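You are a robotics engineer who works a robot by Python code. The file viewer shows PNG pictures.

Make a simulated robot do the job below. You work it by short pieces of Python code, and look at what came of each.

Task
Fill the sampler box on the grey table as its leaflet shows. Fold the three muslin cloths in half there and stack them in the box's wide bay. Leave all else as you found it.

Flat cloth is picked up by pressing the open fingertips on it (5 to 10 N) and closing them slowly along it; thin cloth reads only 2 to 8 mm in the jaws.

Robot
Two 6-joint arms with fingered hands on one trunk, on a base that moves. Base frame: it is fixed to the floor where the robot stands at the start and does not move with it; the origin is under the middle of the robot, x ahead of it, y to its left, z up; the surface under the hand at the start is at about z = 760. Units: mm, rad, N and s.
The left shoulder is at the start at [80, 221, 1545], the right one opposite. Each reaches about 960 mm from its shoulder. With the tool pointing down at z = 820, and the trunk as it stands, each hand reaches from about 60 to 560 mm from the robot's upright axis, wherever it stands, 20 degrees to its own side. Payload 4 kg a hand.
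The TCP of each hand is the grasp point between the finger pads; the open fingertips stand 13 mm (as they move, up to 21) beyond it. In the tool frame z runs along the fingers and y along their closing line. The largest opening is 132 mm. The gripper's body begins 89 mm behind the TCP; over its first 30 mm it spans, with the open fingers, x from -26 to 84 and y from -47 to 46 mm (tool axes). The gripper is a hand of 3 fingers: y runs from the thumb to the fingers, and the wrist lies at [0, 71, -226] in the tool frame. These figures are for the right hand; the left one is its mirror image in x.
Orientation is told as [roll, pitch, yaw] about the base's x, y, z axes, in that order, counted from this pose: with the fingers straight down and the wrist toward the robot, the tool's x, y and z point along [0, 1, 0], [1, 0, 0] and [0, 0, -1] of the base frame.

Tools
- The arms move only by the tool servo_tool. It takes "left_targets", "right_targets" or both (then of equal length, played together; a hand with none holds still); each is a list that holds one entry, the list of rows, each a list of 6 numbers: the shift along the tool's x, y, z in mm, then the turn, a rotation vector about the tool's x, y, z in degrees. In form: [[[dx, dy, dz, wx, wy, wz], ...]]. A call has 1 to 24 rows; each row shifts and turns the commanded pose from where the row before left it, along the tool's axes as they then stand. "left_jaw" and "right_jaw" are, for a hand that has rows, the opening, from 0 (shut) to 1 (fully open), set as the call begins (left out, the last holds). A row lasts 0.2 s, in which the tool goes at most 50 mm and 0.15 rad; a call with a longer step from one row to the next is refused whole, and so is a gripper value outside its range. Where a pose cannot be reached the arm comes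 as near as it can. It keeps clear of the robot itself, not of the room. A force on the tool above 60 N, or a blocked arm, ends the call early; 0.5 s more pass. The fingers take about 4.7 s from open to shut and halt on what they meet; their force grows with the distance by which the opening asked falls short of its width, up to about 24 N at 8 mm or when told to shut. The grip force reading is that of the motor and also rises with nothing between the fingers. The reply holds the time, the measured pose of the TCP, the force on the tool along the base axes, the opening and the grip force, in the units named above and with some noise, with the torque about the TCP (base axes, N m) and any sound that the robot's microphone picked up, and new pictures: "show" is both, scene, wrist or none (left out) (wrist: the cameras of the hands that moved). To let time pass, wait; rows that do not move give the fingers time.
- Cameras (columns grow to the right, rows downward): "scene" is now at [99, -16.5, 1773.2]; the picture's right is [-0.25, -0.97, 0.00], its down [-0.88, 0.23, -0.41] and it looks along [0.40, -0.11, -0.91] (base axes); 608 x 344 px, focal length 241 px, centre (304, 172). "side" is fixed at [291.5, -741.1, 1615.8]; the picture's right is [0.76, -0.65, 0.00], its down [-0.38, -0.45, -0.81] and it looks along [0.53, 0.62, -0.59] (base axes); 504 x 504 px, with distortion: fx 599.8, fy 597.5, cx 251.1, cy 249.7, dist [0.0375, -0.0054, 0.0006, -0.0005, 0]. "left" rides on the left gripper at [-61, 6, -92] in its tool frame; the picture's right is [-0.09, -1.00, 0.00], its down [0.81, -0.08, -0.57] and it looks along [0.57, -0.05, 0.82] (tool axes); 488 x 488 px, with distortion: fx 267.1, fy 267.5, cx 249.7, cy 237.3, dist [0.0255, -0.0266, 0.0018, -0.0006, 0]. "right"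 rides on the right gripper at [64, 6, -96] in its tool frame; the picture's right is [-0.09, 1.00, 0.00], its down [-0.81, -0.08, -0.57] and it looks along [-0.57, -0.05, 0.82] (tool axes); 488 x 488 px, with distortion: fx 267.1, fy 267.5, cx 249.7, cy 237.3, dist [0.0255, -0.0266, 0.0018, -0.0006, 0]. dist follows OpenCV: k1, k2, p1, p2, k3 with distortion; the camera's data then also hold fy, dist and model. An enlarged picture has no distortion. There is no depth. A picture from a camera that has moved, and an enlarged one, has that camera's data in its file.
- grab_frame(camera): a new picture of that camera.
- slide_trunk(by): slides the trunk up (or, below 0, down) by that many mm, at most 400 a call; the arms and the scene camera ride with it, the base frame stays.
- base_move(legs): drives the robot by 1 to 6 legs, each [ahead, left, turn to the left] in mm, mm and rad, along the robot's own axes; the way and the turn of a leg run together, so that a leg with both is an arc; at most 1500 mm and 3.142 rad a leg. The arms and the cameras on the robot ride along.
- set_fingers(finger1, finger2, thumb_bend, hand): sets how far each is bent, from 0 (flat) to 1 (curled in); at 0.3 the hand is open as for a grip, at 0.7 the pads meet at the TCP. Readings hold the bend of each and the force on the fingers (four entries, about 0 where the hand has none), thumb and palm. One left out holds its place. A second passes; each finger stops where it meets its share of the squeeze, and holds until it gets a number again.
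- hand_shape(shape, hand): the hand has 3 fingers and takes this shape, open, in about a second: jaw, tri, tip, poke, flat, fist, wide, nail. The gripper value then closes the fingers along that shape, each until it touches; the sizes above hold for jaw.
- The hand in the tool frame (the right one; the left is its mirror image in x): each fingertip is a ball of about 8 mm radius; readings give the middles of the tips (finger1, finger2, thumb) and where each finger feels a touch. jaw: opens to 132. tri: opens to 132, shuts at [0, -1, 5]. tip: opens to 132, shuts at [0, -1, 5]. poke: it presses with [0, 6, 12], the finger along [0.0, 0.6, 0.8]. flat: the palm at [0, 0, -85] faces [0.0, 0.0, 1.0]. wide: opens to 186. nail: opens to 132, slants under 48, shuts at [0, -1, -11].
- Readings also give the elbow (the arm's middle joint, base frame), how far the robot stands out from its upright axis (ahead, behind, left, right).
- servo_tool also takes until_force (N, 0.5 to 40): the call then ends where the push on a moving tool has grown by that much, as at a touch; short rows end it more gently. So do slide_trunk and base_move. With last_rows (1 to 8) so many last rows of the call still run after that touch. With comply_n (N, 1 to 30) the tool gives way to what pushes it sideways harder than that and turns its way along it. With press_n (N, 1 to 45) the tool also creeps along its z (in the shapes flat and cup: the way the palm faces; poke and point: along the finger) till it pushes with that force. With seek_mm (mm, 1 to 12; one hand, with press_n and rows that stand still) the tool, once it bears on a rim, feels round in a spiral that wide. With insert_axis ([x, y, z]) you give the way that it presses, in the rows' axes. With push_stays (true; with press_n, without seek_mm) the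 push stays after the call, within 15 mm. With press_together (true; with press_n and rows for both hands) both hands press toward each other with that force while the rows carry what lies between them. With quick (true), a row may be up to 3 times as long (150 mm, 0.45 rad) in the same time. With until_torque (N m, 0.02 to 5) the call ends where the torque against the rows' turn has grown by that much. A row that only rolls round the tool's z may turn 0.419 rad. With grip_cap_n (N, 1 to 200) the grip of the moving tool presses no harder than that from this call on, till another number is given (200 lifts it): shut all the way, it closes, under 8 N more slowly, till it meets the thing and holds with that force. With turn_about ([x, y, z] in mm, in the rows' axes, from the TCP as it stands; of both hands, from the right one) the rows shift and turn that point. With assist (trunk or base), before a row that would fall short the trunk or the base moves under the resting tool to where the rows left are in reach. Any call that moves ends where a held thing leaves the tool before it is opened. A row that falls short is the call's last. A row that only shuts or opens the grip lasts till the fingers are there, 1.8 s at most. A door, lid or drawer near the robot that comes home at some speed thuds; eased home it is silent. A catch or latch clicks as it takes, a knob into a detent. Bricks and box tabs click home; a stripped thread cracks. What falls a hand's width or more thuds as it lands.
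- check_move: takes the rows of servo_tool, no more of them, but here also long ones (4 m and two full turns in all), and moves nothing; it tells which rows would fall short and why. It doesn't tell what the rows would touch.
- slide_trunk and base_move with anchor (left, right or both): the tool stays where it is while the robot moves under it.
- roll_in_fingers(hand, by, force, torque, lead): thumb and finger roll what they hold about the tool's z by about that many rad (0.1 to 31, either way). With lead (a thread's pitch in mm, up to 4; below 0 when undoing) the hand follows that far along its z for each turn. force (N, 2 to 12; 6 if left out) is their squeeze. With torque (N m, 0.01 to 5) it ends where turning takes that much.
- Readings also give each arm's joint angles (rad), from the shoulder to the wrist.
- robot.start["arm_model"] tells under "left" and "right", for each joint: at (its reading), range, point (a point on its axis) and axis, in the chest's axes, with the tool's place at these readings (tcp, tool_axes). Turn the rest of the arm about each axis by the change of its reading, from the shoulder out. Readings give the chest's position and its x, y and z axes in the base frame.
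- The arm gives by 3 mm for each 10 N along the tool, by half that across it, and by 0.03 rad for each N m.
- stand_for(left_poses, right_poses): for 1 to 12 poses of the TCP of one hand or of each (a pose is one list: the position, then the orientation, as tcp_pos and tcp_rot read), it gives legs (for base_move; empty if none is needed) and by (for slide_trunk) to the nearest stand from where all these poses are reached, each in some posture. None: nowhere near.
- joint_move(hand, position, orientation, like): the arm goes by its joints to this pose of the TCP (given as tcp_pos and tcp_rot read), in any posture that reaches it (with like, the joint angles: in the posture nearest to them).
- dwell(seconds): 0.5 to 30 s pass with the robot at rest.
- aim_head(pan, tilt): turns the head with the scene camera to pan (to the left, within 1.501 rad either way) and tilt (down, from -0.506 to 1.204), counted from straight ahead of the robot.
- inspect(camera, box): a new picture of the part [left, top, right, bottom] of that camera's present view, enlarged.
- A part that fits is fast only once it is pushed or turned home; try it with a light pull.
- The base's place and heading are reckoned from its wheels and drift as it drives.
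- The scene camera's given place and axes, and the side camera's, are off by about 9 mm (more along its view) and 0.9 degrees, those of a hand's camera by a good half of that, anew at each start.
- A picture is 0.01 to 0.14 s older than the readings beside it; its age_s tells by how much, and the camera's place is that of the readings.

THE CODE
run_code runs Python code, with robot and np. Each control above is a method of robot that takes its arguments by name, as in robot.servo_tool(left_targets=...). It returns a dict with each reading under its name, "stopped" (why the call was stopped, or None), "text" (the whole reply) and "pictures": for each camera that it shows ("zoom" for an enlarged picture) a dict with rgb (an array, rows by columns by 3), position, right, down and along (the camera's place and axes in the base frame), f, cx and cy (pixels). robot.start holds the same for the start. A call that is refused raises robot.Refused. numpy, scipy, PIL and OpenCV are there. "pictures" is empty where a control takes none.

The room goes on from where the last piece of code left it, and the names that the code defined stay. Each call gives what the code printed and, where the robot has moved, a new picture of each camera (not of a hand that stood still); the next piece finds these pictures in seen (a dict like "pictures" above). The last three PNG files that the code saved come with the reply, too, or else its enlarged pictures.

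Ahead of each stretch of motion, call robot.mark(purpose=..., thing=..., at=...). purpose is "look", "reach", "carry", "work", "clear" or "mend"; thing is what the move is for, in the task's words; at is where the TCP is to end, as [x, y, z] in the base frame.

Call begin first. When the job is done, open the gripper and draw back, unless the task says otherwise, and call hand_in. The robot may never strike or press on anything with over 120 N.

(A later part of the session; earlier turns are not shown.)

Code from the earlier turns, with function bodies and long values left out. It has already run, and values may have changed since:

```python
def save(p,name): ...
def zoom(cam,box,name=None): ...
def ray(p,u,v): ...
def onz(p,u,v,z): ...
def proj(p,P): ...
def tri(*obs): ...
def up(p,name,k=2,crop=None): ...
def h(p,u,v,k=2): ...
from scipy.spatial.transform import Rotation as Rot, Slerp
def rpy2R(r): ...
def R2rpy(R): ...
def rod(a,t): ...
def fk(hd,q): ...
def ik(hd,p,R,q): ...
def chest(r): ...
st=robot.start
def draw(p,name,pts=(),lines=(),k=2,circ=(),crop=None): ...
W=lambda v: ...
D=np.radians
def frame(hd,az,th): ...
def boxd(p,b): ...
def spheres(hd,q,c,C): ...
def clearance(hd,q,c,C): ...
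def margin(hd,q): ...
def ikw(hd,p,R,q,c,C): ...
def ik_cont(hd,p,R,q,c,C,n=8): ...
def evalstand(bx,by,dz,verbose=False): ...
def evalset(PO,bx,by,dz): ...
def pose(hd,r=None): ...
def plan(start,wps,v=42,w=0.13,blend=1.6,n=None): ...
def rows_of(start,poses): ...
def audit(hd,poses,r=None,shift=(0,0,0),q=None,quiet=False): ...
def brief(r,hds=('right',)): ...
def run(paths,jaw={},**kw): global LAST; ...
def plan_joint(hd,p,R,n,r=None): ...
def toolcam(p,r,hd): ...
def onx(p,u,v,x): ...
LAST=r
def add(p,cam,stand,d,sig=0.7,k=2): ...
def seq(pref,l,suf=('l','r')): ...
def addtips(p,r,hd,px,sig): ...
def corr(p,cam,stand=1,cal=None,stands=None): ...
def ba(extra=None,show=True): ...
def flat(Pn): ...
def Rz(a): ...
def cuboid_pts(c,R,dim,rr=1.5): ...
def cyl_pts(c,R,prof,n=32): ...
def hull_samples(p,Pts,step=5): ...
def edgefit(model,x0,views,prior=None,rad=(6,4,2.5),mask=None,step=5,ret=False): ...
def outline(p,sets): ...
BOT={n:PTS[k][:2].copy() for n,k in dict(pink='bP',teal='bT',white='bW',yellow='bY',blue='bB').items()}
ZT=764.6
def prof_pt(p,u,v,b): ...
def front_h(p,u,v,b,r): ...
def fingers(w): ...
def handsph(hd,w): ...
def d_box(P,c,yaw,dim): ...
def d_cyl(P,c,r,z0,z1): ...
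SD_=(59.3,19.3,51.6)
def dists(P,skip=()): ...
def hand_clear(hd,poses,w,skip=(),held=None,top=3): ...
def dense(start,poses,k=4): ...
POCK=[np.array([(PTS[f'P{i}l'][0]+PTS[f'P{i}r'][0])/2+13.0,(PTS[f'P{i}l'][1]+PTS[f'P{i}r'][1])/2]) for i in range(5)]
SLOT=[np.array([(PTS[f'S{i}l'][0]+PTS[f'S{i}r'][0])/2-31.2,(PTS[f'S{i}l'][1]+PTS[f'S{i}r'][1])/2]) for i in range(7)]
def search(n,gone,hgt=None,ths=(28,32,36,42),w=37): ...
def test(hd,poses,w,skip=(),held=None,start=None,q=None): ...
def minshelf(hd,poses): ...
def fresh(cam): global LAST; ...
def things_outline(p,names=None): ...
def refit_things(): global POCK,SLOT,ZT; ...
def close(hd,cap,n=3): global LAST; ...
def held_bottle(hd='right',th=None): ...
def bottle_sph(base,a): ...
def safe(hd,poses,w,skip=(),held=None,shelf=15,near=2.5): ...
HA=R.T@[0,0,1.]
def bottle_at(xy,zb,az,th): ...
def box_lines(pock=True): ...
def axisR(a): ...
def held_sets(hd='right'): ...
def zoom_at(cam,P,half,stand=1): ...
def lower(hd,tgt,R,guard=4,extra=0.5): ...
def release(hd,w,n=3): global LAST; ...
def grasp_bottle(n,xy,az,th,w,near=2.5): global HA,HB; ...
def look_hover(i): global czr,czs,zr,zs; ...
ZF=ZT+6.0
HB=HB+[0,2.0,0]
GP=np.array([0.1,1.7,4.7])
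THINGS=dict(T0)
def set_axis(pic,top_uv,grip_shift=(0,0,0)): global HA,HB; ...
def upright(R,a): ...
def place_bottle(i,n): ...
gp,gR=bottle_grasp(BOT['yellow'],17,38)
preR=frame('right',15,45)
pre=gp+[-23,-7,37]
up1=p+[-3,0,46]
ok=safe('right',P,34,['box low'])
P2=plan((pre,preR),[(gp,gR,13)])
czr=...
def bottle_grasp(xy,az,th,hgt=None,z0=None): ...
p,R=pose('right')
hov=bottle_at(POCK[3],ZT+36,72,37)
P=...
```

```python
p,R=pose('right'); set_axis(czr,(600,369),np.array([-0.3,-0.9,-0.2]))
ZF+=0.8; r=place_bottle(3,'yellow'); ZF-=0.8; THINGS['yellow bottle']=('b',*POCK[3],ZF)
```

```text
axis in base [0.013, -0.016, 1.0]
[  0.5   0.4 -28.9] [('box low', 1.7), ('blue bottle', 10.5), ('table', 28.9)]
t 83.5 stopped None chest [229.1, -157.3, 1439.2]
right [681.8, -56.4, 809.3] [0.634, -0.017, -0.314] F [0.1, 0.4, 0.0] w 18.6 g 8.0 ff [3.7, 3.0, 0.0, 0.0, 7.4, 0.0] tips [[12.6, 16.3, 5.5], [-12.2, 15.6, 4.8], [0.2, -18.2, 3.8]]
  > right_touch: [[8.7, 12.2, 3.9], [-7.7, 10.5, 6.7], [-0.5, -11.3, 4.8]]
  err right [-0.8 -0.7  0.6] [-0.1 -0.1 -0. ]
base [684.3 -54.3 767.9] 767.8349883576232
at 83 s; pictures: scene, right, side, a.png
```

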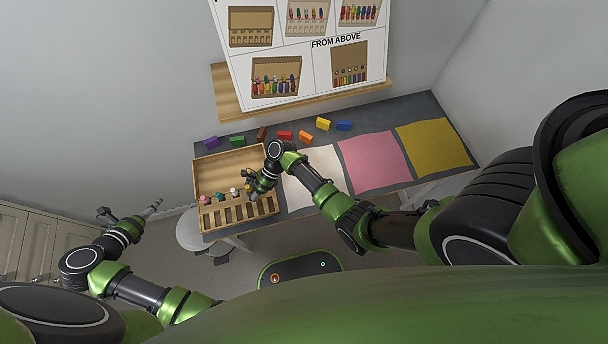

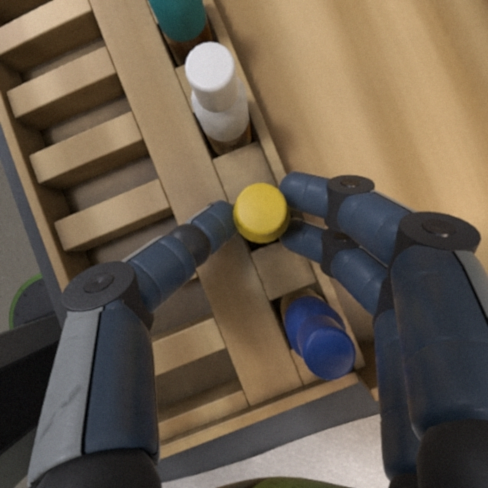

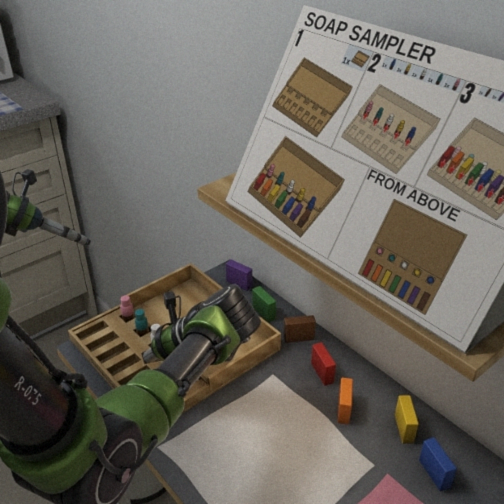

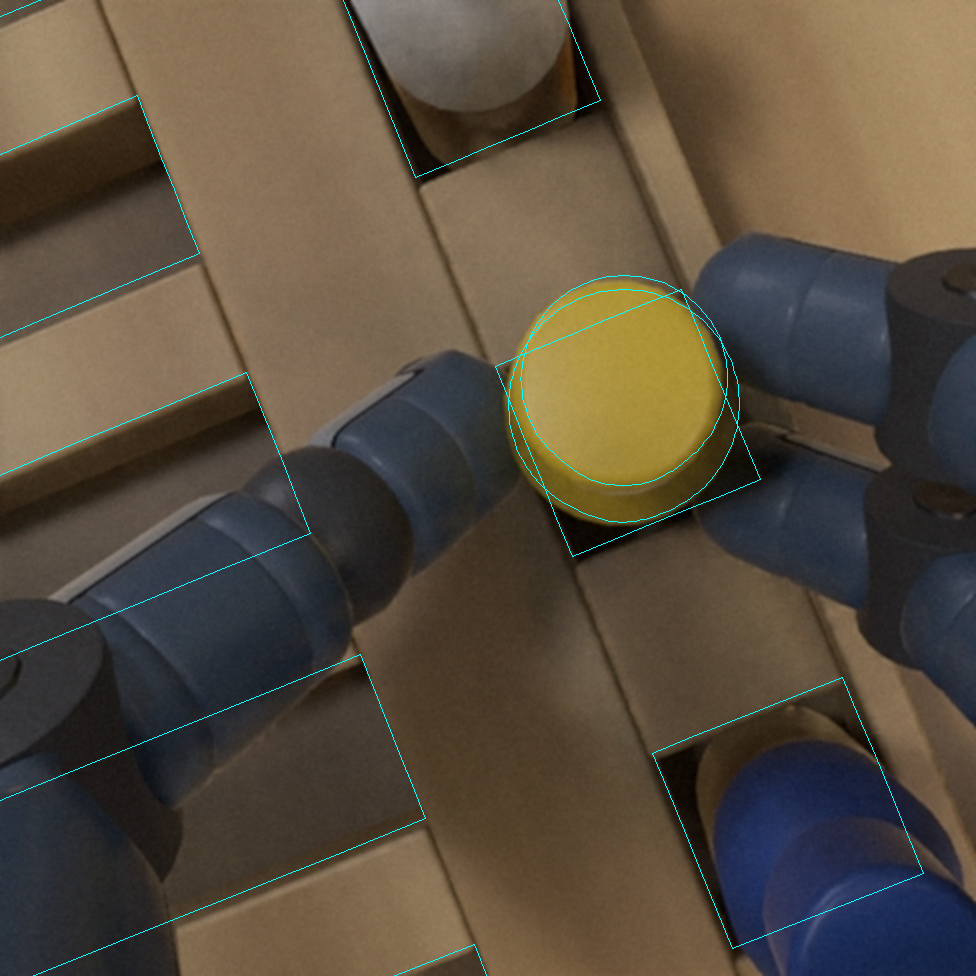

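```python
ORDER=['red','orange','yellow','green','blue','purple','brown']
TC=np.array([0,-0.3,4.8])
def gripB(hd,xy,z0,az,th,ph,top=47.5):
    R=frame(hd,az,th); u=R[:,1]; R=Rot.from_rotvec(np.cross(u,[0,0,1.])*D(ph)).as_matrix()@R
    hf=top-12*abs(R[2,0]); hc=hf-37.5*np.tan(D(ph))
    return np.r_[xy,z0+hc]-R@TC,R
def gripA(hd,xy,z0,az,th,top=47.5):
    R=frame(hd,az,th); return np.r_[xy,z0+top-12*abs(R[2,0])]-R@TC,R
def near_az(a,ref): return (a-ref+90)%180-90+ref
c2,C2=chest(LAST); T0=dict(THINGS)
qn=ik_cont('right',(750,-350,860),frame('right',0,35),np.array(st['right_joint angles']),c2,C2)[0]
for n in('red','orange','yellow','blue'):
    t=THINGS[n+' soap']; az=near_az(t[4]+90,0); i=ORDER.index(n); print(n,'az',round(az,1))
    for th,ph in((28,0),(28,6),(33,6),(33,9),(38,6)):
        THINGS=dict(T0)
        p,R=gripB('right',t[1:3],ZT,az,th,ph); q,e=ik_cont('right',p,R,qn,c2,C2,4); q1,_=ikw('right',p+[0,0,12],R,q,c2,C2)
        a=(hand_clear('right',[(p,R)],74,[n+' soap'],top=1),clearance('right',q1,c2,C2)['shelf'],clearance('right',q1,c2,C2)['wall'],round(margin('right',q)[0],2))
        for j,m in enumerate(ORDER): THINGS[m+' soap']=('s',*SLOT[j],ZF,0)
        p,R=gripB('right',SLOT[i],ZF,90,th,ph); q,e=ik_cont('right',p,R,qn,c2,C2,4); q1,_=ikw('right',p+[0,0,45],R,q,c2,C2)
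        print('  ',th,ph,a,'|',hand_clear('right',[(p+[0,0,s],R) for s in(0,10,20,30)],67,[n+' soap'],top=3),round(margin('right',q)[0],2),round(margin('right',q1)[0],2),round(e))
THINGS=dict(T0)
t=THINGS['brown soap']
for th in(32,38,44):
    p,R=gripA('right',t[1:3],ZT,near_az(t[4],0),th); q,e=ik_cont('right',p,R,qn,c2,C2,4)
    p2,R2_=gripA('right',SLOT[6],ZF,0,th)
    print('brown',th,hand_clear('right',[(p,R)],33,['brown soap']),clearance('right',q,c2,C2),margin('right',q),'|',hand_clear('right',[(p2,R2_)],30,['brown soap']))
```

```text
red az -20.4
   28 0 ([('orange soap', 3.5)], 33, 58, np.float64(1.12)) | [('pink bottle', 4.4), ('box low', 6.4), ('orange soap', 12.1)] 0.42 0.31 0
   28 6 ([('orange soap', 5.7)], 30, 53, np.float64(1.08)) | [('box low', 5.9), ('pink bottle', 6.1), ('orange soap', 11.0)] 0.47 0.35 0
   33 6 ([('orange soap', 5.5)], 41, 64, np.float64(1.1)) | [('box low', 5.1), ('pink bottle', 5.5), ('orange soap', 10.4)] 0.5 0.39 0
   33 9 ([('orange soap', 6.7)], 41, 61, np.float64(1.07)) | [('box low', 1.4), ('pink bottle', 6.4), ('orange soap', 9.5)] 0.53 0.41 0
   38 6 ([('orange soap', 5.4)], 56, 74, np.float64(1.11)) | [('box low', 3.4), ('pink bottle', 5.2), ('orange soap', 9.4)] 0.52 0.42 0
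orange az -90
   28 0 ([('pink bottle', 3.3)], 226, 333, np.float64(-1.37)) | [('teal bottle', 4.0), ('box low', 6.4), ('yellow soap', 12.4)] 0.34 0.23 0
   28 6 ([('pink bottle', -3.9)], 219, 325, np.float64(-1.3)) | [('box low', 5.9), ('teal bottle', 6.5), ('yellow soap', 11.2)] 0.39 0.28 0
   33 6 ([('pink bottle', -4.7)], 218, 332, np.float64(-1.29)) | [('teal bottle', 4.9), ('box low', 5.1), ('yellow soap', 10.5)] 0.42 0.32 0
   33 9 ([('pink bottle', -8.0)], 215, 329, np.float64(-1.25)) | [('box low', 1.4), ('teal bottle', 6.1), ('yellow soap', 9.6)] 0.45 0.35 0
   38 6 ([('pink bottle', -4.7)], 219, 338, np.float64(-1.3)) | [('box low', 3.4), ('teal bottle', 3.5), ('yellow soap', 9.5)] 0.45 0.35 0
yellow az -90
   28 0 ([('teal bottle', 2.4)], 221, 322, np.float64(-1.48)) | [('box low', 6.4), ('white bottle', 7.1), ('teal bottle', 8.2)] 0.26 0.16 0
   28 6 ([('box low', -1.8)], 215, 311, np.float64(-1.51)) | [('box low', 5.9), ('white bottle', 10.3), ('teal bottle', 11.0)] 0.32 0.22 0
   33 6 ([('box low', -2.8)], 211, 322, np.float64(-1.25)) | [('box low', 5.1), ('white bottle', 8.6), ('green soap', 10.5)] 0.35 0.25 0
   33 9 ([('box low', -7.1)], 208, 318, np.float64(-1.21)) | [('box low', 1.4), ('green soap', 9.6), ('white bottle', 10.3)] 0.39 0.28 0
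   38 6 ([('box low', -3.7)], 211, 329, np.float64(-1.23)) | [('box low', 3.4), ('white bottle', 7.5), ('green soap', 9.4)] 0.38 0.28 0
blue az -90
   28 0 ([('box low', 4.3)], 202, 322, np.float64(-1.17)) | [('yellow bottle', 5.1), ('box low', 6.4), ('purple soap', 12.2)] 0.13 0.03 0
   28 6 ([('box low', -1.8)], 192, 311, np.float64(-1.11)) | [('box low', 5.9), ('yellow bottle', 6.9), ('purple soap', 11.0)] 0.2 0.09 0
   33 6 ([('box low', -2.8)], 201, 312, np.float64(-1.12)) | [('box low', 5.1), ('yellow bottle', 6.1), ('purple soap', 10.3)] 0.22 0.12 0
   33 9 ([('box low', -7.1)], 198, 307, np.float64(-1.09)) | [('box low', 1.4), ('yellow bottle', 7.0), ('purple soap', 9.5)] 0.26 0.16 0
   38 6 ([('white bottle', -4.1)], 203, 313, np.float64(-1.17)) | [('box low', 3.4), ('yellow bottle', 5.6), ('purple soap', 9.3)] 0.24 0.14 0
brown 32 [('box back', 15.6), ('box R', 16.4), ('green soap', 19.4)] {'shelf': 43, 'leaf': 73, 'wall': 36, 'wallR': 639} (np.float64(0.5975346967291371), 6) | [('box low', 4.8), ('table', 32.0), ('blue bottle', 53.0)]
brown 38 [('box back', 13.6), ('box R', 14.2), ('green soap', 15.6)] {'shelf': 61, 'leaf': 90, 'wall': 48, 'wallR': 643} (np.float64(0.40891130586390334), 6) | [('box low', 2.8), ('table', 30.0), ('blue bottle', 53.6)]
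brown 44 [('green soap', 11.5), ('box back', 11.6), ('box R', 12.0)] {'shelf': 79, 'leaf': 108, 'wall': 59, 'wallR': 648} (np.float64(0.08091598271362077), 6) | [('box low', 0.9), ('table', 28.1), ('blue bottle', 54.3)]
at 83 s; pictures: none, as the robot has not moved
```

```python
THINGS=dict(T0)
for n in('orange','red','yellow','blue'):
    t=T0[n+' soap']; az=near_az(t[4]+90,0)
    p,R=gripB('right',t[1:3],ZT,az,32,6); q,e=ik_cont('right',p,R,qn,c2,C2,4); q1,_=ikw('right',p+[0,0,12],R,q,c2,C2)
    print(n,round(az),hand_clear('right',[(p,R)],74,[n+' soap'],top=2),clearance('right',q1,c2,C2),margin('right',q),e)
t=THINGS['brown soap']; azb=near_az(t[4],0)
gp,gR=gripA('right',t[1:3],ZT,azb,35); preR=frame('right',azb+2,39); pre=gp+[-16,10,30]
p,R=pose('right'); up1=p+[-2,-5,46]
P=plan((p,R),[(up1,R,18),((760,-90,872),frame('right',25,40)),(pre+[-45,15,22],frame('right',azb+10,40)),(pre,preR,22)])
ok=safe('right',P,34,['box low'])
P2=plan((pre,preR),[(gp,gR,13)]); print(hand_clear('right',dense((pre,preR),P2),34)); audit('right',P+P2)
if ok:
    robot.mark(purpose='clear',thing='yellow bottle',at=up1.round().tolist())
    release('right',34)
    robot.mark(purpose='reach',thing='brown soap',at=gp.round().tolist())
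    r=run({'right':P})
    p,R=pose('right'); zr,czr=zoom_at('right',np.r_[t[1:3],ZT+40],140); draw(czr,'a.png',lines=things_outline(czr))
    zs,czs=zoom_at('scene',np.r_[POCK[2],ZT+30],40); up(zs,'b.png')
```

```text
orange -50 [('red soap', -2.1), ('table', 24.6)] {'shelf': 41, 'leaf': 72, 'wall': 92, 'wallR': 573} (np.float64(0.4356508766662168), 6) 0.0030823502795419176
red -20 [('orange soap', 5.6), ('table', 24.6)] {'shelf': 39, 'leaf': 70, 'wall': 61, 'wallR': 583} (np.float64(1.0953608137565836), 3) 0.00025074364803636903
yellow -40 [('blue soap', 6.0), ('table', 24.6)] {'shelf': 39, 'leaf': 70, 'wall': 44, 'wallR': 544} (np.float64(1.0806244846647162), 3) 0.0003509146059233191
blue -20 [('yellow soap', -0.7), ('table', 24.6)] {'shelf': 41, 'leaf': 72, 'wall': 77, 'wallR': 429} (np.float64(1.0024372015449141), 5) 0.036109621247392414
right rows 20 ikerr 0.0 margin (np.float64(0.27), 5, 2) {'shelf': 36, 'leaf': 63, 'wall': 66, 'wallR': 564} q_end [-0.52, 0.39, 1.0, -0.21, -0.48, 2.5]
   step 20.6 7.2 [('yellow bottle', 4.1), ('blue bottle', 9.8), ('brown soap', 11.2), ('box back', 15.0)]
   SAFE
[('brown soap', 7.2), ('box back', 12.9), ('box R', 13.8)]
right rows 25 ikerr 0.0 margin (np.float64(0.27), 5, 2) {'shelf': 36, 'leaf': 63, 'wall': 42, 'wallR': 564} q_end [-0.48, 0.49, 0.78, -0.14, -0.38, 2.49]
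t 85.0 stopped None chest [229.0, -157.3, 1439.3]
right [681.8, -55.6, 808.8] [0.634, -0.017, -0.314] F [0.1, 0.3, 0.3] w 33.8 g 0.2 ff [0.0, 0.2, 0.0, 0.0, 0.0, 0.0] tips [[11.9, 24.6, 4.8], [-12.1, 24.7, 5.5], [-0.4, -26.0, 4.5]]
t 89.4 stopped None chest [229.7, -156.9, 1439.3]
right [903.4, -136.1, 835.8] [0.682, 0.0, -2.093] F [1.1, -1.1, 0.8] w 33.8 g 0.1 ff [0.0, 0.0, 0.0, 0.1, 0.0, 0.0] tips [[11.9, 24.6, 4.8], [-12.1, 24.7, 5.5], [-0.4, -26.0, 4.5]]
  err right [0.4 0.1 0.2] [-0.  -0.1  0.3]
at 89 s; pictures: scene, right, side, a.png, b.png
```

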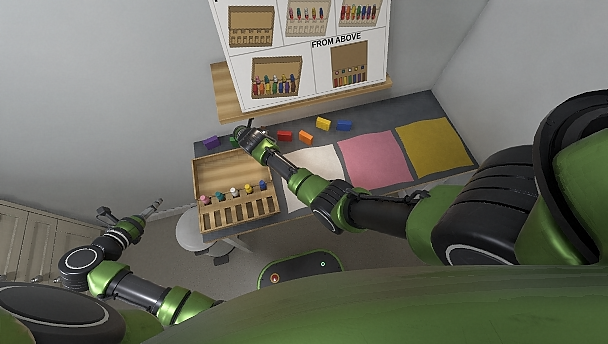

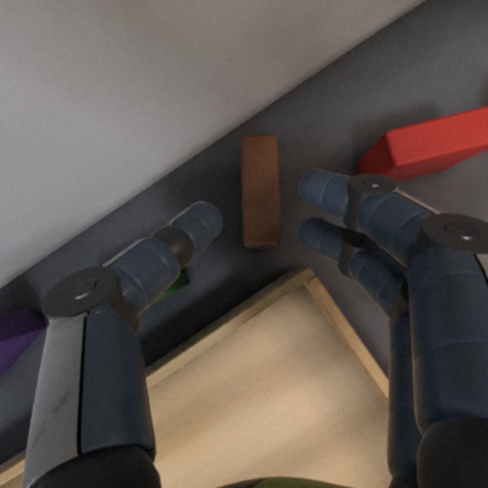

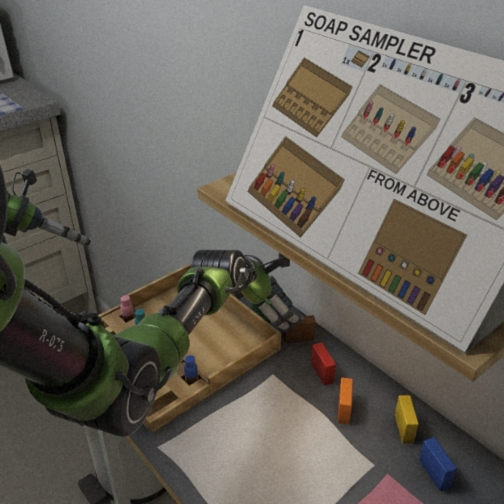

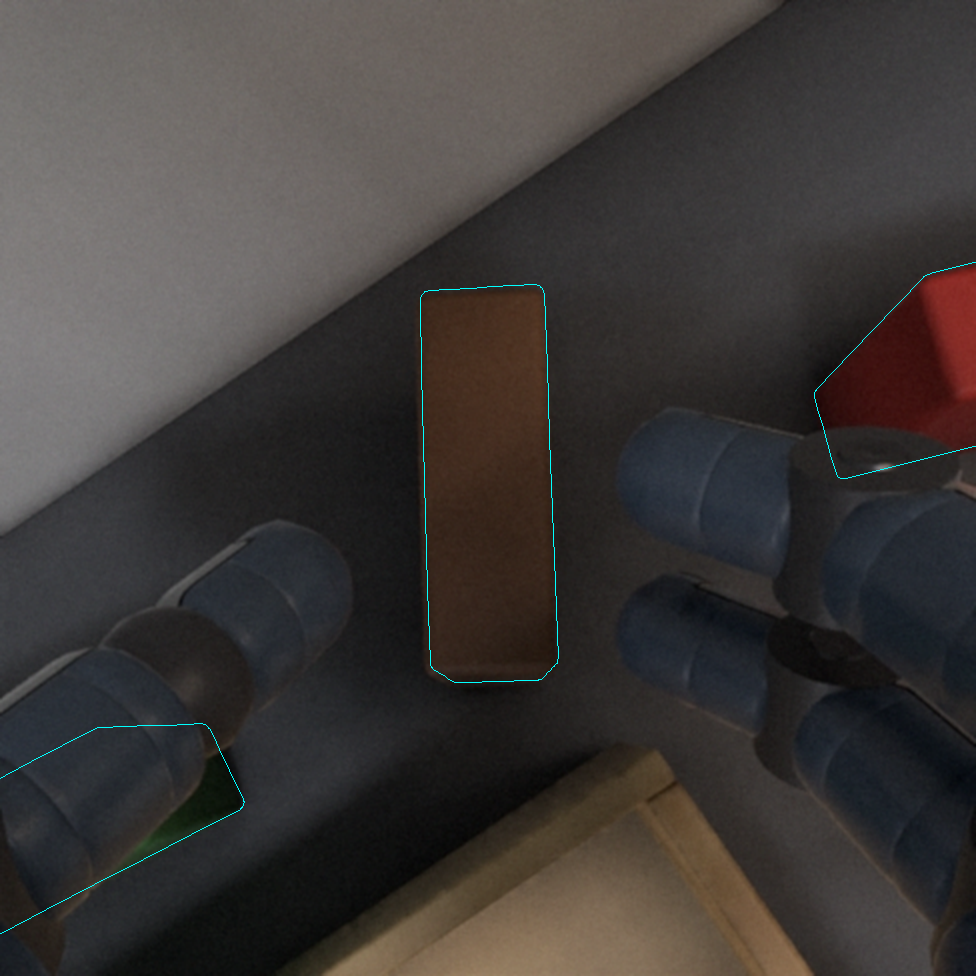

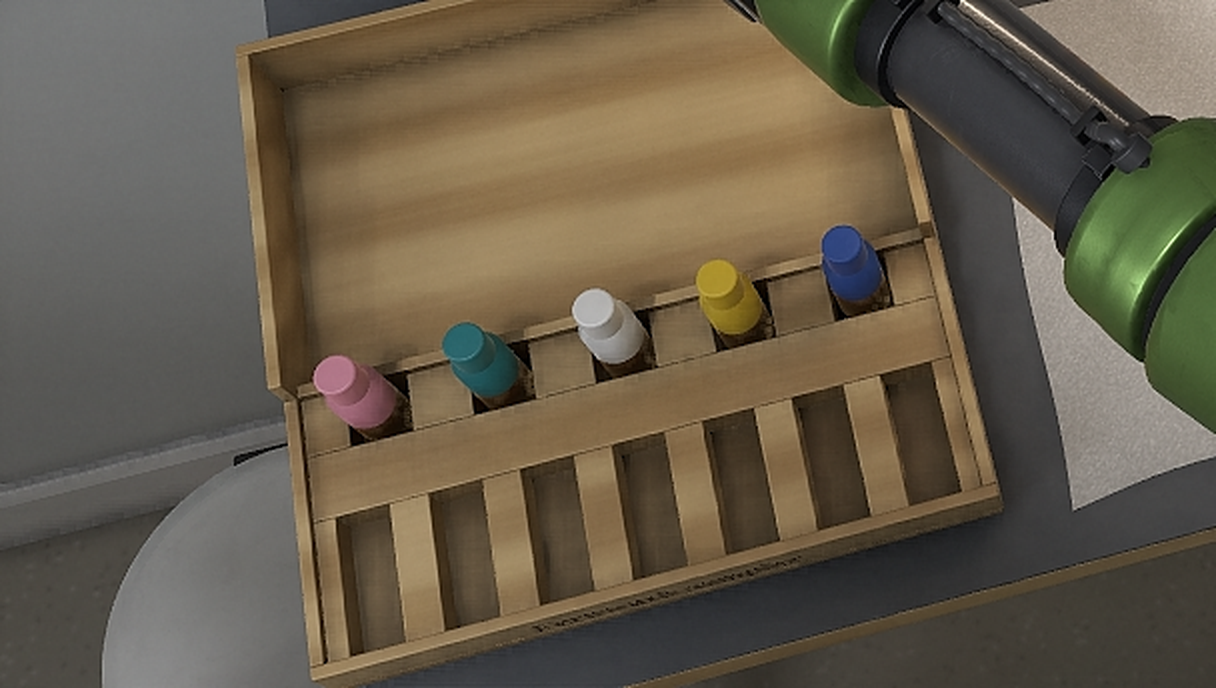

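```python
def soap_sph(hc,hr):
    return np.array([[*(hc+hr@[a,0,b]),9.7] for a in(-22,-7,7,22) for b in(-18,0,18)]+[[*(hc+hr@[a,c,b]),1] for a in(-29,29) for c in(-9,9) for b in(-25,25)])
def grasp_soap(hd,n,gp,gR,w,wr,near=2.5,cap=9,t=None):
    global HC,HR
    P2=plan(pose(hd),[(gp,gR,13)]); assert safe(hd,P2,w,near=near)
    r=run({hd:P2}); p,R=pose(hd); assert not r['stopped'] and np.linalg.norm(p-gp)<2
    r=close(hd,cap); assert wr[0]<r[hd+'_gripper_width']<wr[1]
    p,R=pose(hd); t=t or THINGS[n+' soap']; HC=R.T@(np.r_[t[1:3],ZT+SD_[2]/2]-p); HR=R.T@Rz(D(t[4])); print('HC',HC)
def soap_at(xy,zb,Rref):
    Rs=min((Rz(0.003),Rz(np.pi+0.003)),key=lambda X:Rot.from_matrix(X@HR.T@Rref.T).magnitude()); R=Rs@HR.T
    return np.r_[xy,zb+SD_[2]/2]-R@HC,R
def held_soap(hd):
    p,R=pose(hd); return [cuboid_pts(p+R@HC,R@HR,SD_)]
STD=1
def look_soap(hd,i):
    global zr,czr,zs,czs,zh,czh
    p,R=pose(hd); c=p+R@HC
    zr,czr=zoom_at(hd,c,150,STD); draw(czr,'a.png',lines=box_lines()+outline(czr,held_soap(hd)))
    zs,czs=zoom_at('side',c+[0,0,-10],45); draw(czs,'b.png',lines=box_lines()+outline(czs,held_soap(hd)))
    zh,czh=zoom_at('scene',c+[0,0,-10],30,STD); draw(czh,'c.png',lines=box_lines()+outline(czh,held_soap(hd)))
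    print('centre-slot',c[:2]-SLOT[i])
t=THINGS['brown soap']; t=(t[0],t[1]+0.1,t[2]+0.5,t[3],t[4])
gp,gR=gripA('right',t[1:3],ZT,azb,35)
grasp_soap('right','brown',gp,gR,33.8,(14,23),t=t)
p,R=pose('right'); hov=soap_at(SLOT[6],ZT+36,frame('right',0,35))
P=plan((p,R),[(p+[0,-4,28],frame('right',azb+3,37),16),(p+[-10,-14,60],frame('right',azb+8,43),20),((790,-190,866),frame('right',-12,42),38),(hov[0]+[50,-50,26],frame('right',-3,37)),(hov[0]+[2,-4,14],hov[1]),(hov[0],hov[1],18)])
if safe('right',P,20,['brown soap','table'],soap_sph(HC,HR)):
    robot.mark(purpose='carry',thing='brown soap',at=(hov[0]-[0,0,30]).round().tolist())
    r=run({'right':P}); look_soap('right',6)
```

```text
right rows 5 ikerr 0.0 margin (np.float64(0.51), 6, 0) {'shelf': 43, 'leaf': 74, 'wall': 42, 'wallR': 633} q_end [-0.48, 0.49, 0.78, -0.14, -0.38, 2.49]
   step 11.2 1.5 [('brown soap', 6.7), ('box back', 12.9), ('box R', 13.8), ('green soap', 17.1)]
   SAFE
t 90.9 stopped None chest [229.6, -157.0, 1439.3]
right [919.1, -145.3, 805.3] [0.611, 0.002, -2.138] F [1.2, -1.2, 1.0] w 33.8 g 0.1 ff [0.1, 0.0, 0.1, 0.1, 0.0, 0.1] tips [[11.9, 24.6, 4.8], [-12.1, 24.7, 5.5], [-0.4, -26.0, 4.5]]
  err right [-0.   0.4 -0.3] [ 0.1 -0.1 -0.3]
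t 92.5 stopped None chest [229.7, -157.0, 1439.2]
right [919.2, -145.5, 805.1] [0.609, 0.002, -2.138] F [0.9, -0.8, 0.9] w 16.7 g 9.1 ff [3.7, 4.7, 0.1, 0.0, 8.6, 0.0] tips [[12.1, 15.2, 5.2], [-12.3, 16.3, 4.9], [0.2, -16.6, 4.1]]
  > right_touch: [[12.0, 9.5, 4.1], [-11.9, 9.4, 5.1], [0.1, -9.6, 3.6]]
HC [-8.1 -0.  16.6]
right rows 14 ikerr 0.0 margin (np.float64(0.53), 6, 0) {'shelf': 27, 'leaf': 58, 'wall': 43, 'wallR': 481} q_end [-0.83, -0.33, 1.87, 0.19, -0.67, 2.08]
   step 41.9 4.2 [('box low', 6.9), ('box back', 10.9), ('box R', 11.1), ('green soap', 18.9)]
   SAFE
t 95.7 stopped None chest [228.2, -157.6, 1439.3]
right [607.2, -121.4, 842.0] [0.607, 0.0, -1.573] F [1.9, -1.0, 0.5] w 15.6 g 8.2 ff [3.7, 4.3, 0.1, 0.0, 7.9, 0.0] tips [[12.1, 15.2, 5.2], [-12.3, 16.3, 4.9], [0.0, -16.7, 4.7]]
  > right_touch: [[12.8, 9.7, 5.2], [-11.5, 10.4, 4.6], [-0.2, -10.0, 4.3]]
  err right [-0.2 -1.3  0.9] [-0.1  0.1 -0. ]
centre-slot [-0.3 -1.3]
at 96 s; pictures: scene, right, side, a.png, b.png, c.png
```

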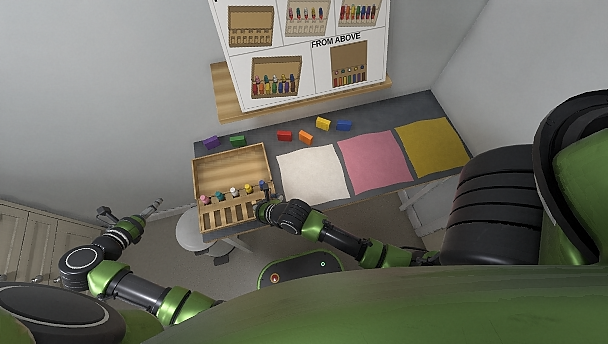

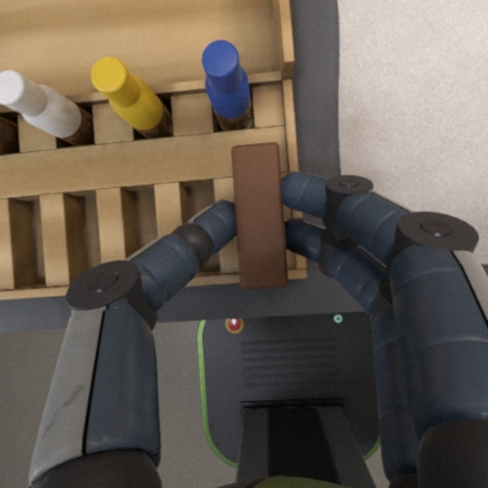

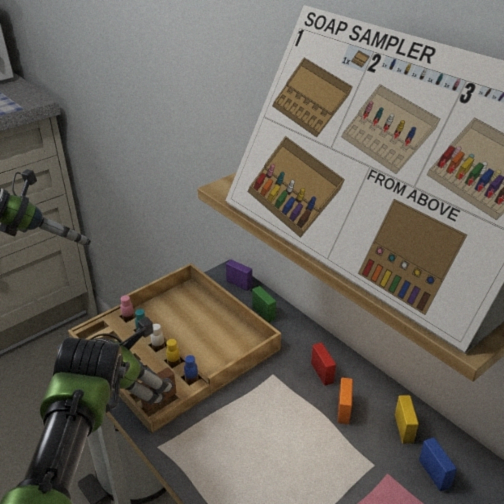

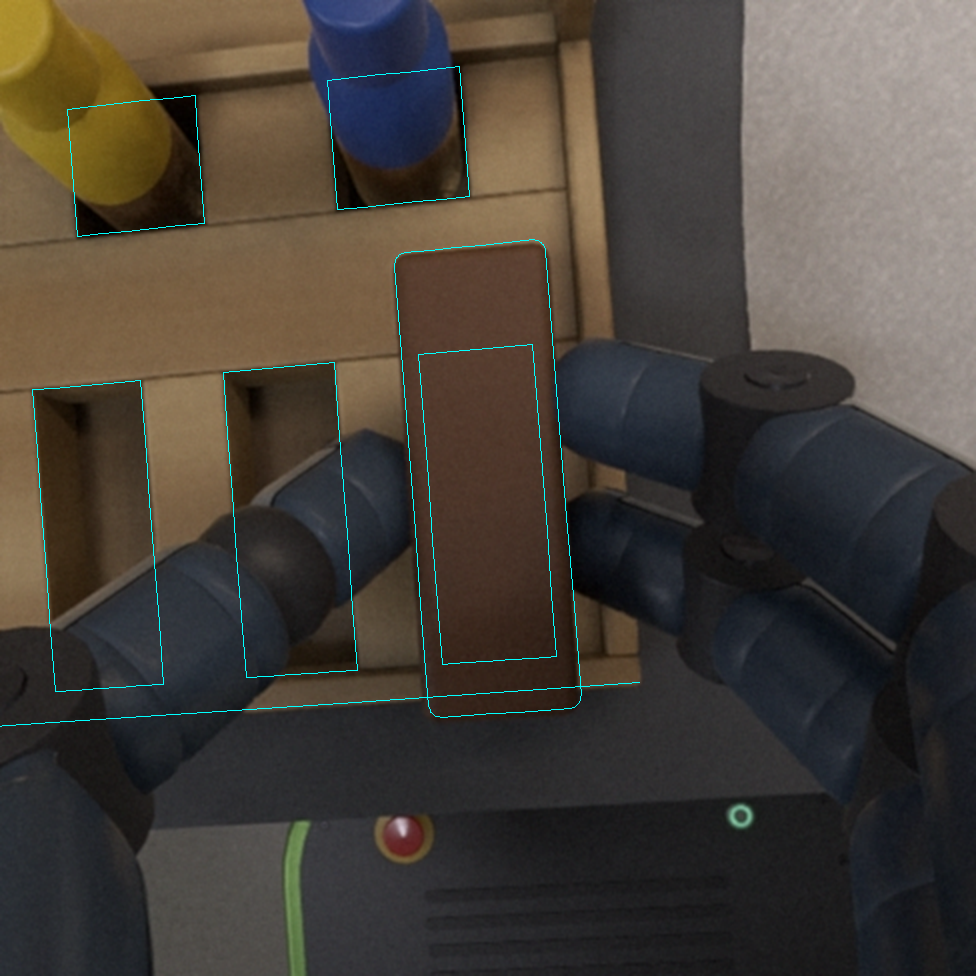

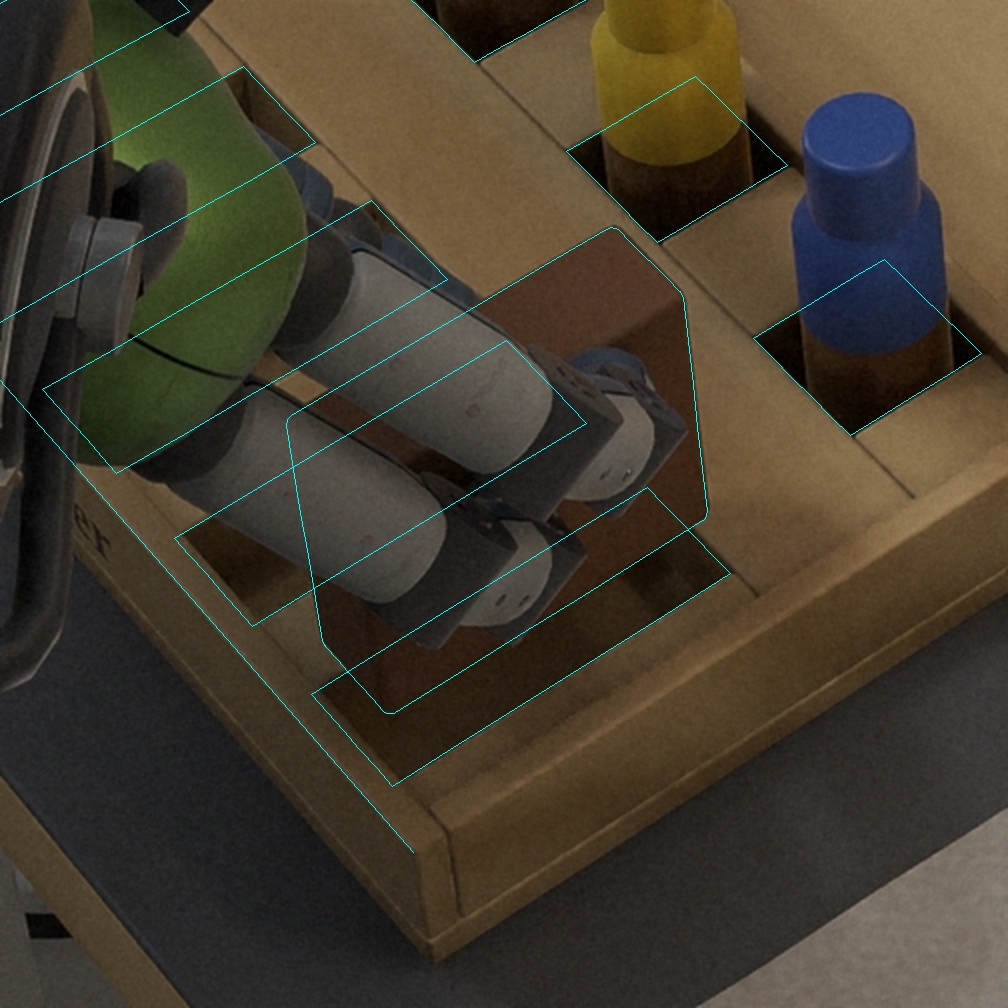

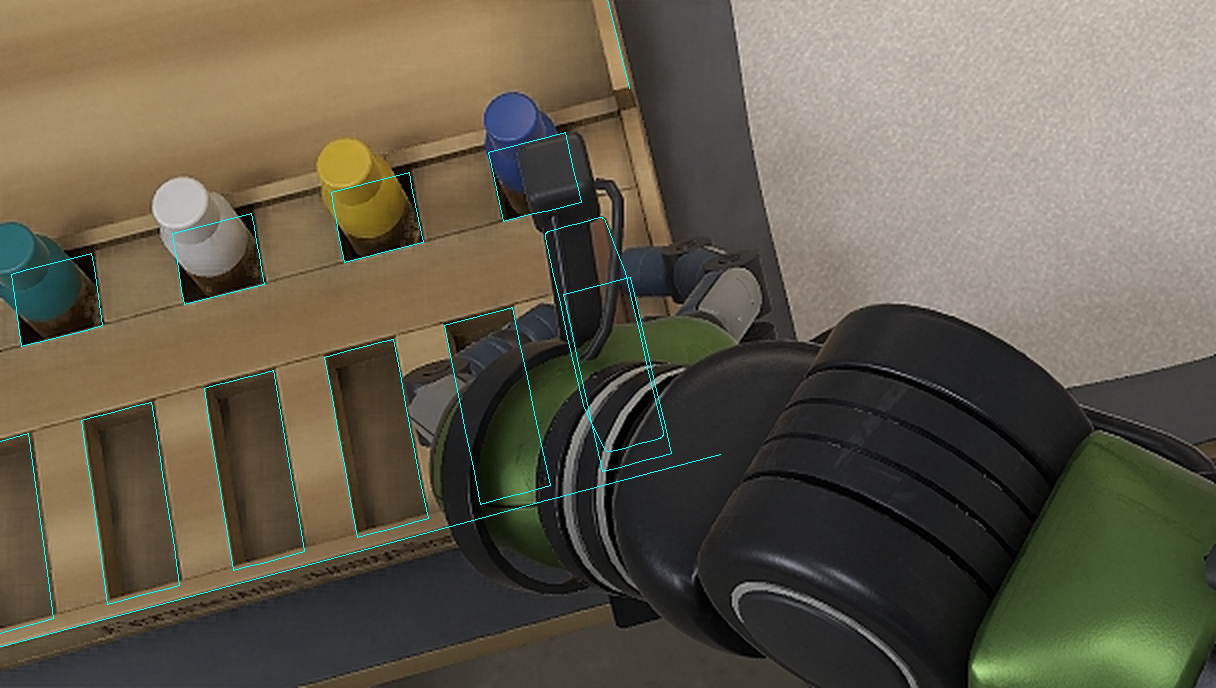

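```python
def place_soap(hd,i,n,off=(0,0),dz=0):
    p,R=pose(hd); tgt,R2_=soap_at(SLOT[i]+off,ZF+dz,R); print(tgt-p,hand_clear(hd,[(tgt+[0,0,s],R2_) for s in(0,10,20,30)],LAST[hd+'_gripper_width']+12,[n+' soap']))
    r=lower(hd,tgt,R2_); p,R=pose(hd); print('base',p+R@HC-[0,0,SD_[2]/2],SLOT[i],ZF)
    zr,czr=zoom_at(hd,p+R@HC,150,STD); draw(czr,'a.png',lines=box_lines()+outline(czr,held_soap(hd)))
    THINGS[n+' soap']=('s',*SLOT[i],ZF,0); return r
r=place_soap('right',6,'brown',(0.2,0))
```

```text
[  0.4   1.3 -30.9] [('box low', 3.3), ('table', 30.5), ('blue bottle', 52.6)]
t 97.9 stopped None chest [228.0, -157.6, 1439.3]
right [607.3, -119.8, 810.8] [0.609, 0.002, -1.573] F [2.2, -0.5, 2.7] w 15.6 g 9.6 ff [3.7, 4.3, 0.0, 0.0, 8.3, 0.1] tips [[12.1, 15.2, 5.2], [-12.3, 16.3, 4.9], [0.0, -16.7, 4.7]]
  > right_touch: [[11.8, 9.3, 5.0], [-11.2, 10.2, 5.0], [-0.1, -9.7, 4.3]]
  err right [-0.3  0.3  0.2] [ 0. -0. -0.]
base [ 610.1 -119.7  766.7] [ 610.3 -120.1] 767.0349883576232
at 98 s; pictures: scene, right, side, a.png
```

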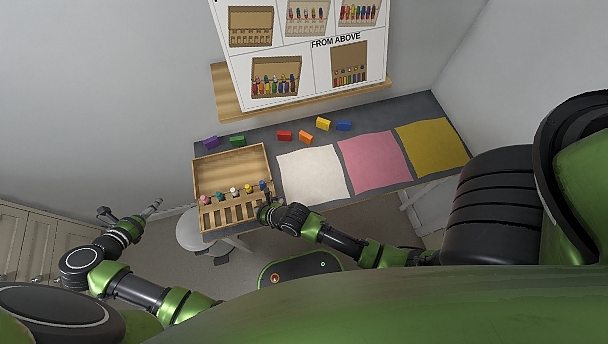

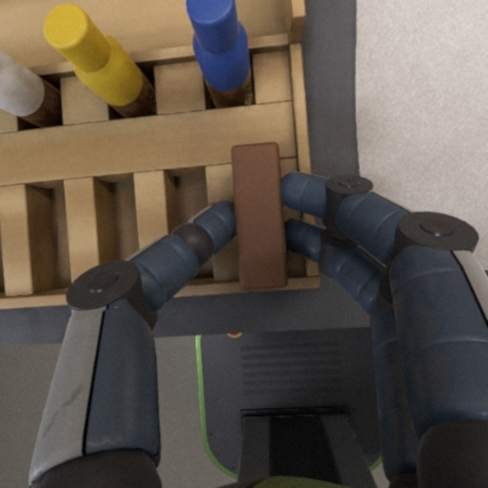

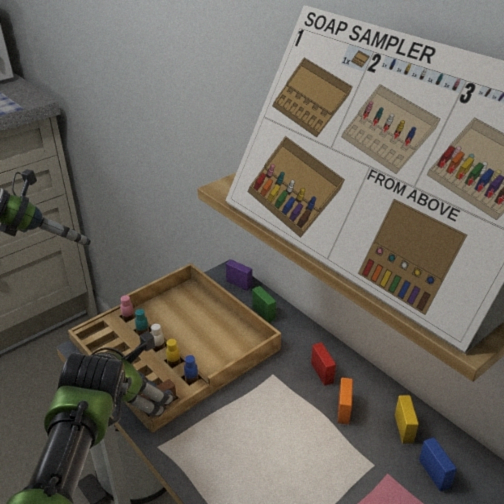

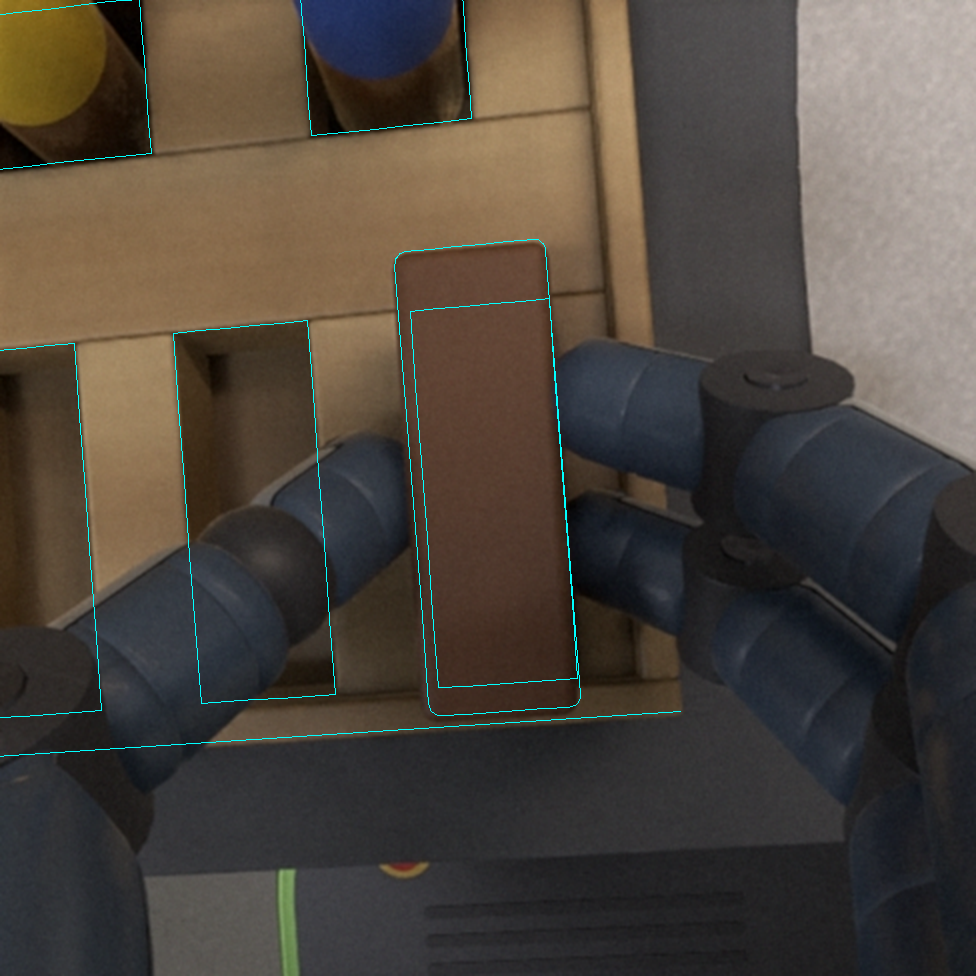

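```python
def reachB(hd,n,ref=0,th=32,ph=6,back=32,t=None):
    t=t or THINGS[n+' soap']; az=near_az(t[4]+90,ref); gp,gR=gripB(hd,t[1:3],ZT,az,th,ph); _,preR=gripB(hd,t[1:3],ZT,az,th+4,ph)
    return gp,gR,gp-back*preR[:,2]+[0,0,3],preR
def look_pick(hd,n):
    global zr,czr,TF
    t=THINGS[n+' soap']; zr,czr=zoom_at(hd,np.r_[t[1:3],ZT+45],130,STD)
    mod=lambda x:[cuboid_pts(np.array([x[0],x[1],ZT+SD_[2]/2]),Rz(D(x[2])),(59.5,19.4,51.6))]
    p,R=pose(hd); S=fingers(LAST[hd+'_gripper_width']); Pw=S[:,:3]@R.T+p; uv=proj(czr,Pw); rad=S[:,3]*czr['f']/((Pw-czr['position'])@czr['along'])*1.35
    x,m,e=edgefit(mod,[t[1],t[2],t[4]],[czr],prior=[4,4,4],rad=(9,5,3),mask=lambda vi,u,P3:(np.linalg.norm(uv-u,axis=1)>rad).all())
    print('fit',x,'shift',x-[t[1],t[2],t[4]],m,e); TF=('s',x[0],x[1],ZT,x[2])
    draw(czr,'a.png',lines=outline(czr,mod(x)),circ=[(a,b) for a,b in zip(Pw[::7],S[::7,3]) if (a-czr['position'])@czr['along']>30])
gp,gR,pre,preR=reachB('right','red')
p,R=pose('right'); up1=p+[-2,-3,40]
P=plan((p,R),[(up1,R,18),((690,-190,868),frame('right',-8,36)),(pre+[-50,16,14],preR),(pre,preR,22)])
ok=safe('right',P,73,['box low'])
P2=plan((pre,preR),[(gp,gR,13)]); print(hand_clear('right',dense((pre,preR),P2),73)); audit('right',P+P2)
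if ok:
    robot.mark(purpose='clear',thing='brown soap',at=up1.round().tolist())
    release('right',32)
    robot.mark(purpose='reach',thing='red soap',at=gp.round().tolist())
    r=run({'right':P},jaw={'right':73/132}); look_pick('right','red')
```

```text
right rows 13 ikerr 0.0 margin (np.float64(0.65), 3, 3) {'shelf': 37, 'leaf': 67, 'wall': 86, 'wallR': 481} q_end [-0.33, 0.2, 1.31, 0.25, -0.72, 1.87]
   step 39.2 4.0 [('red soap', 14.6), ('blue bottle', 20.2), ('brown soap', 26.3), ('orange soap', 26.6)]
   SAFE
[('red soap', 5.5), ('orange soap', 5.9), ('table', 24.7)]
right rows 18 ikerr 0.0 margin (np.float64(0.65), 3, 3) {'shelf': 37, 'leaf': 67, 'wall': 61, 'wallR': 481} q_end [-0.29, 0.29, 1.12, 0.35, -0.69, 1.79]
t 99.4 stopped None chest [228.1, -157.6, 1439.3]
right [607.1, -120.0, 810.2] [0.607, 0.002, -1.573] F [1.6, -0.3, 1.4] w 31.0 g 0.1 ff [0.0, 0.1, 0.0, 0.1, 0.1, 0.0] tips [[11.3, 24.2, 4.7], [-11.5, 24.0, 4.9], [0.2, -25.4, 3.8]]
t 102.7 stopped None chest [229.1, -157.4, 1439.3]
right [872.2, -231.1, 832.3] [0.634, -0.103, -1.922] F [1.1, -0.6, 0.9] w 73.7 g 0.1 ff [0.0, 0.0, 0.0, 0.1, 0.0, 0.1] tips [[12.2, 44.5, 5.7], [-11.9, 44.2, 6.0], [-0.2, -45.5, 5.1]]
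  err right [0.8 0.9 1.2] [-0.  -0.3  0.3]
fit [ 890.2 -241.5 -110.5] shift [-0.2  0.5 -0.1] 116 0.33
at 103 s; pictures: scene, right, side, a.png
```

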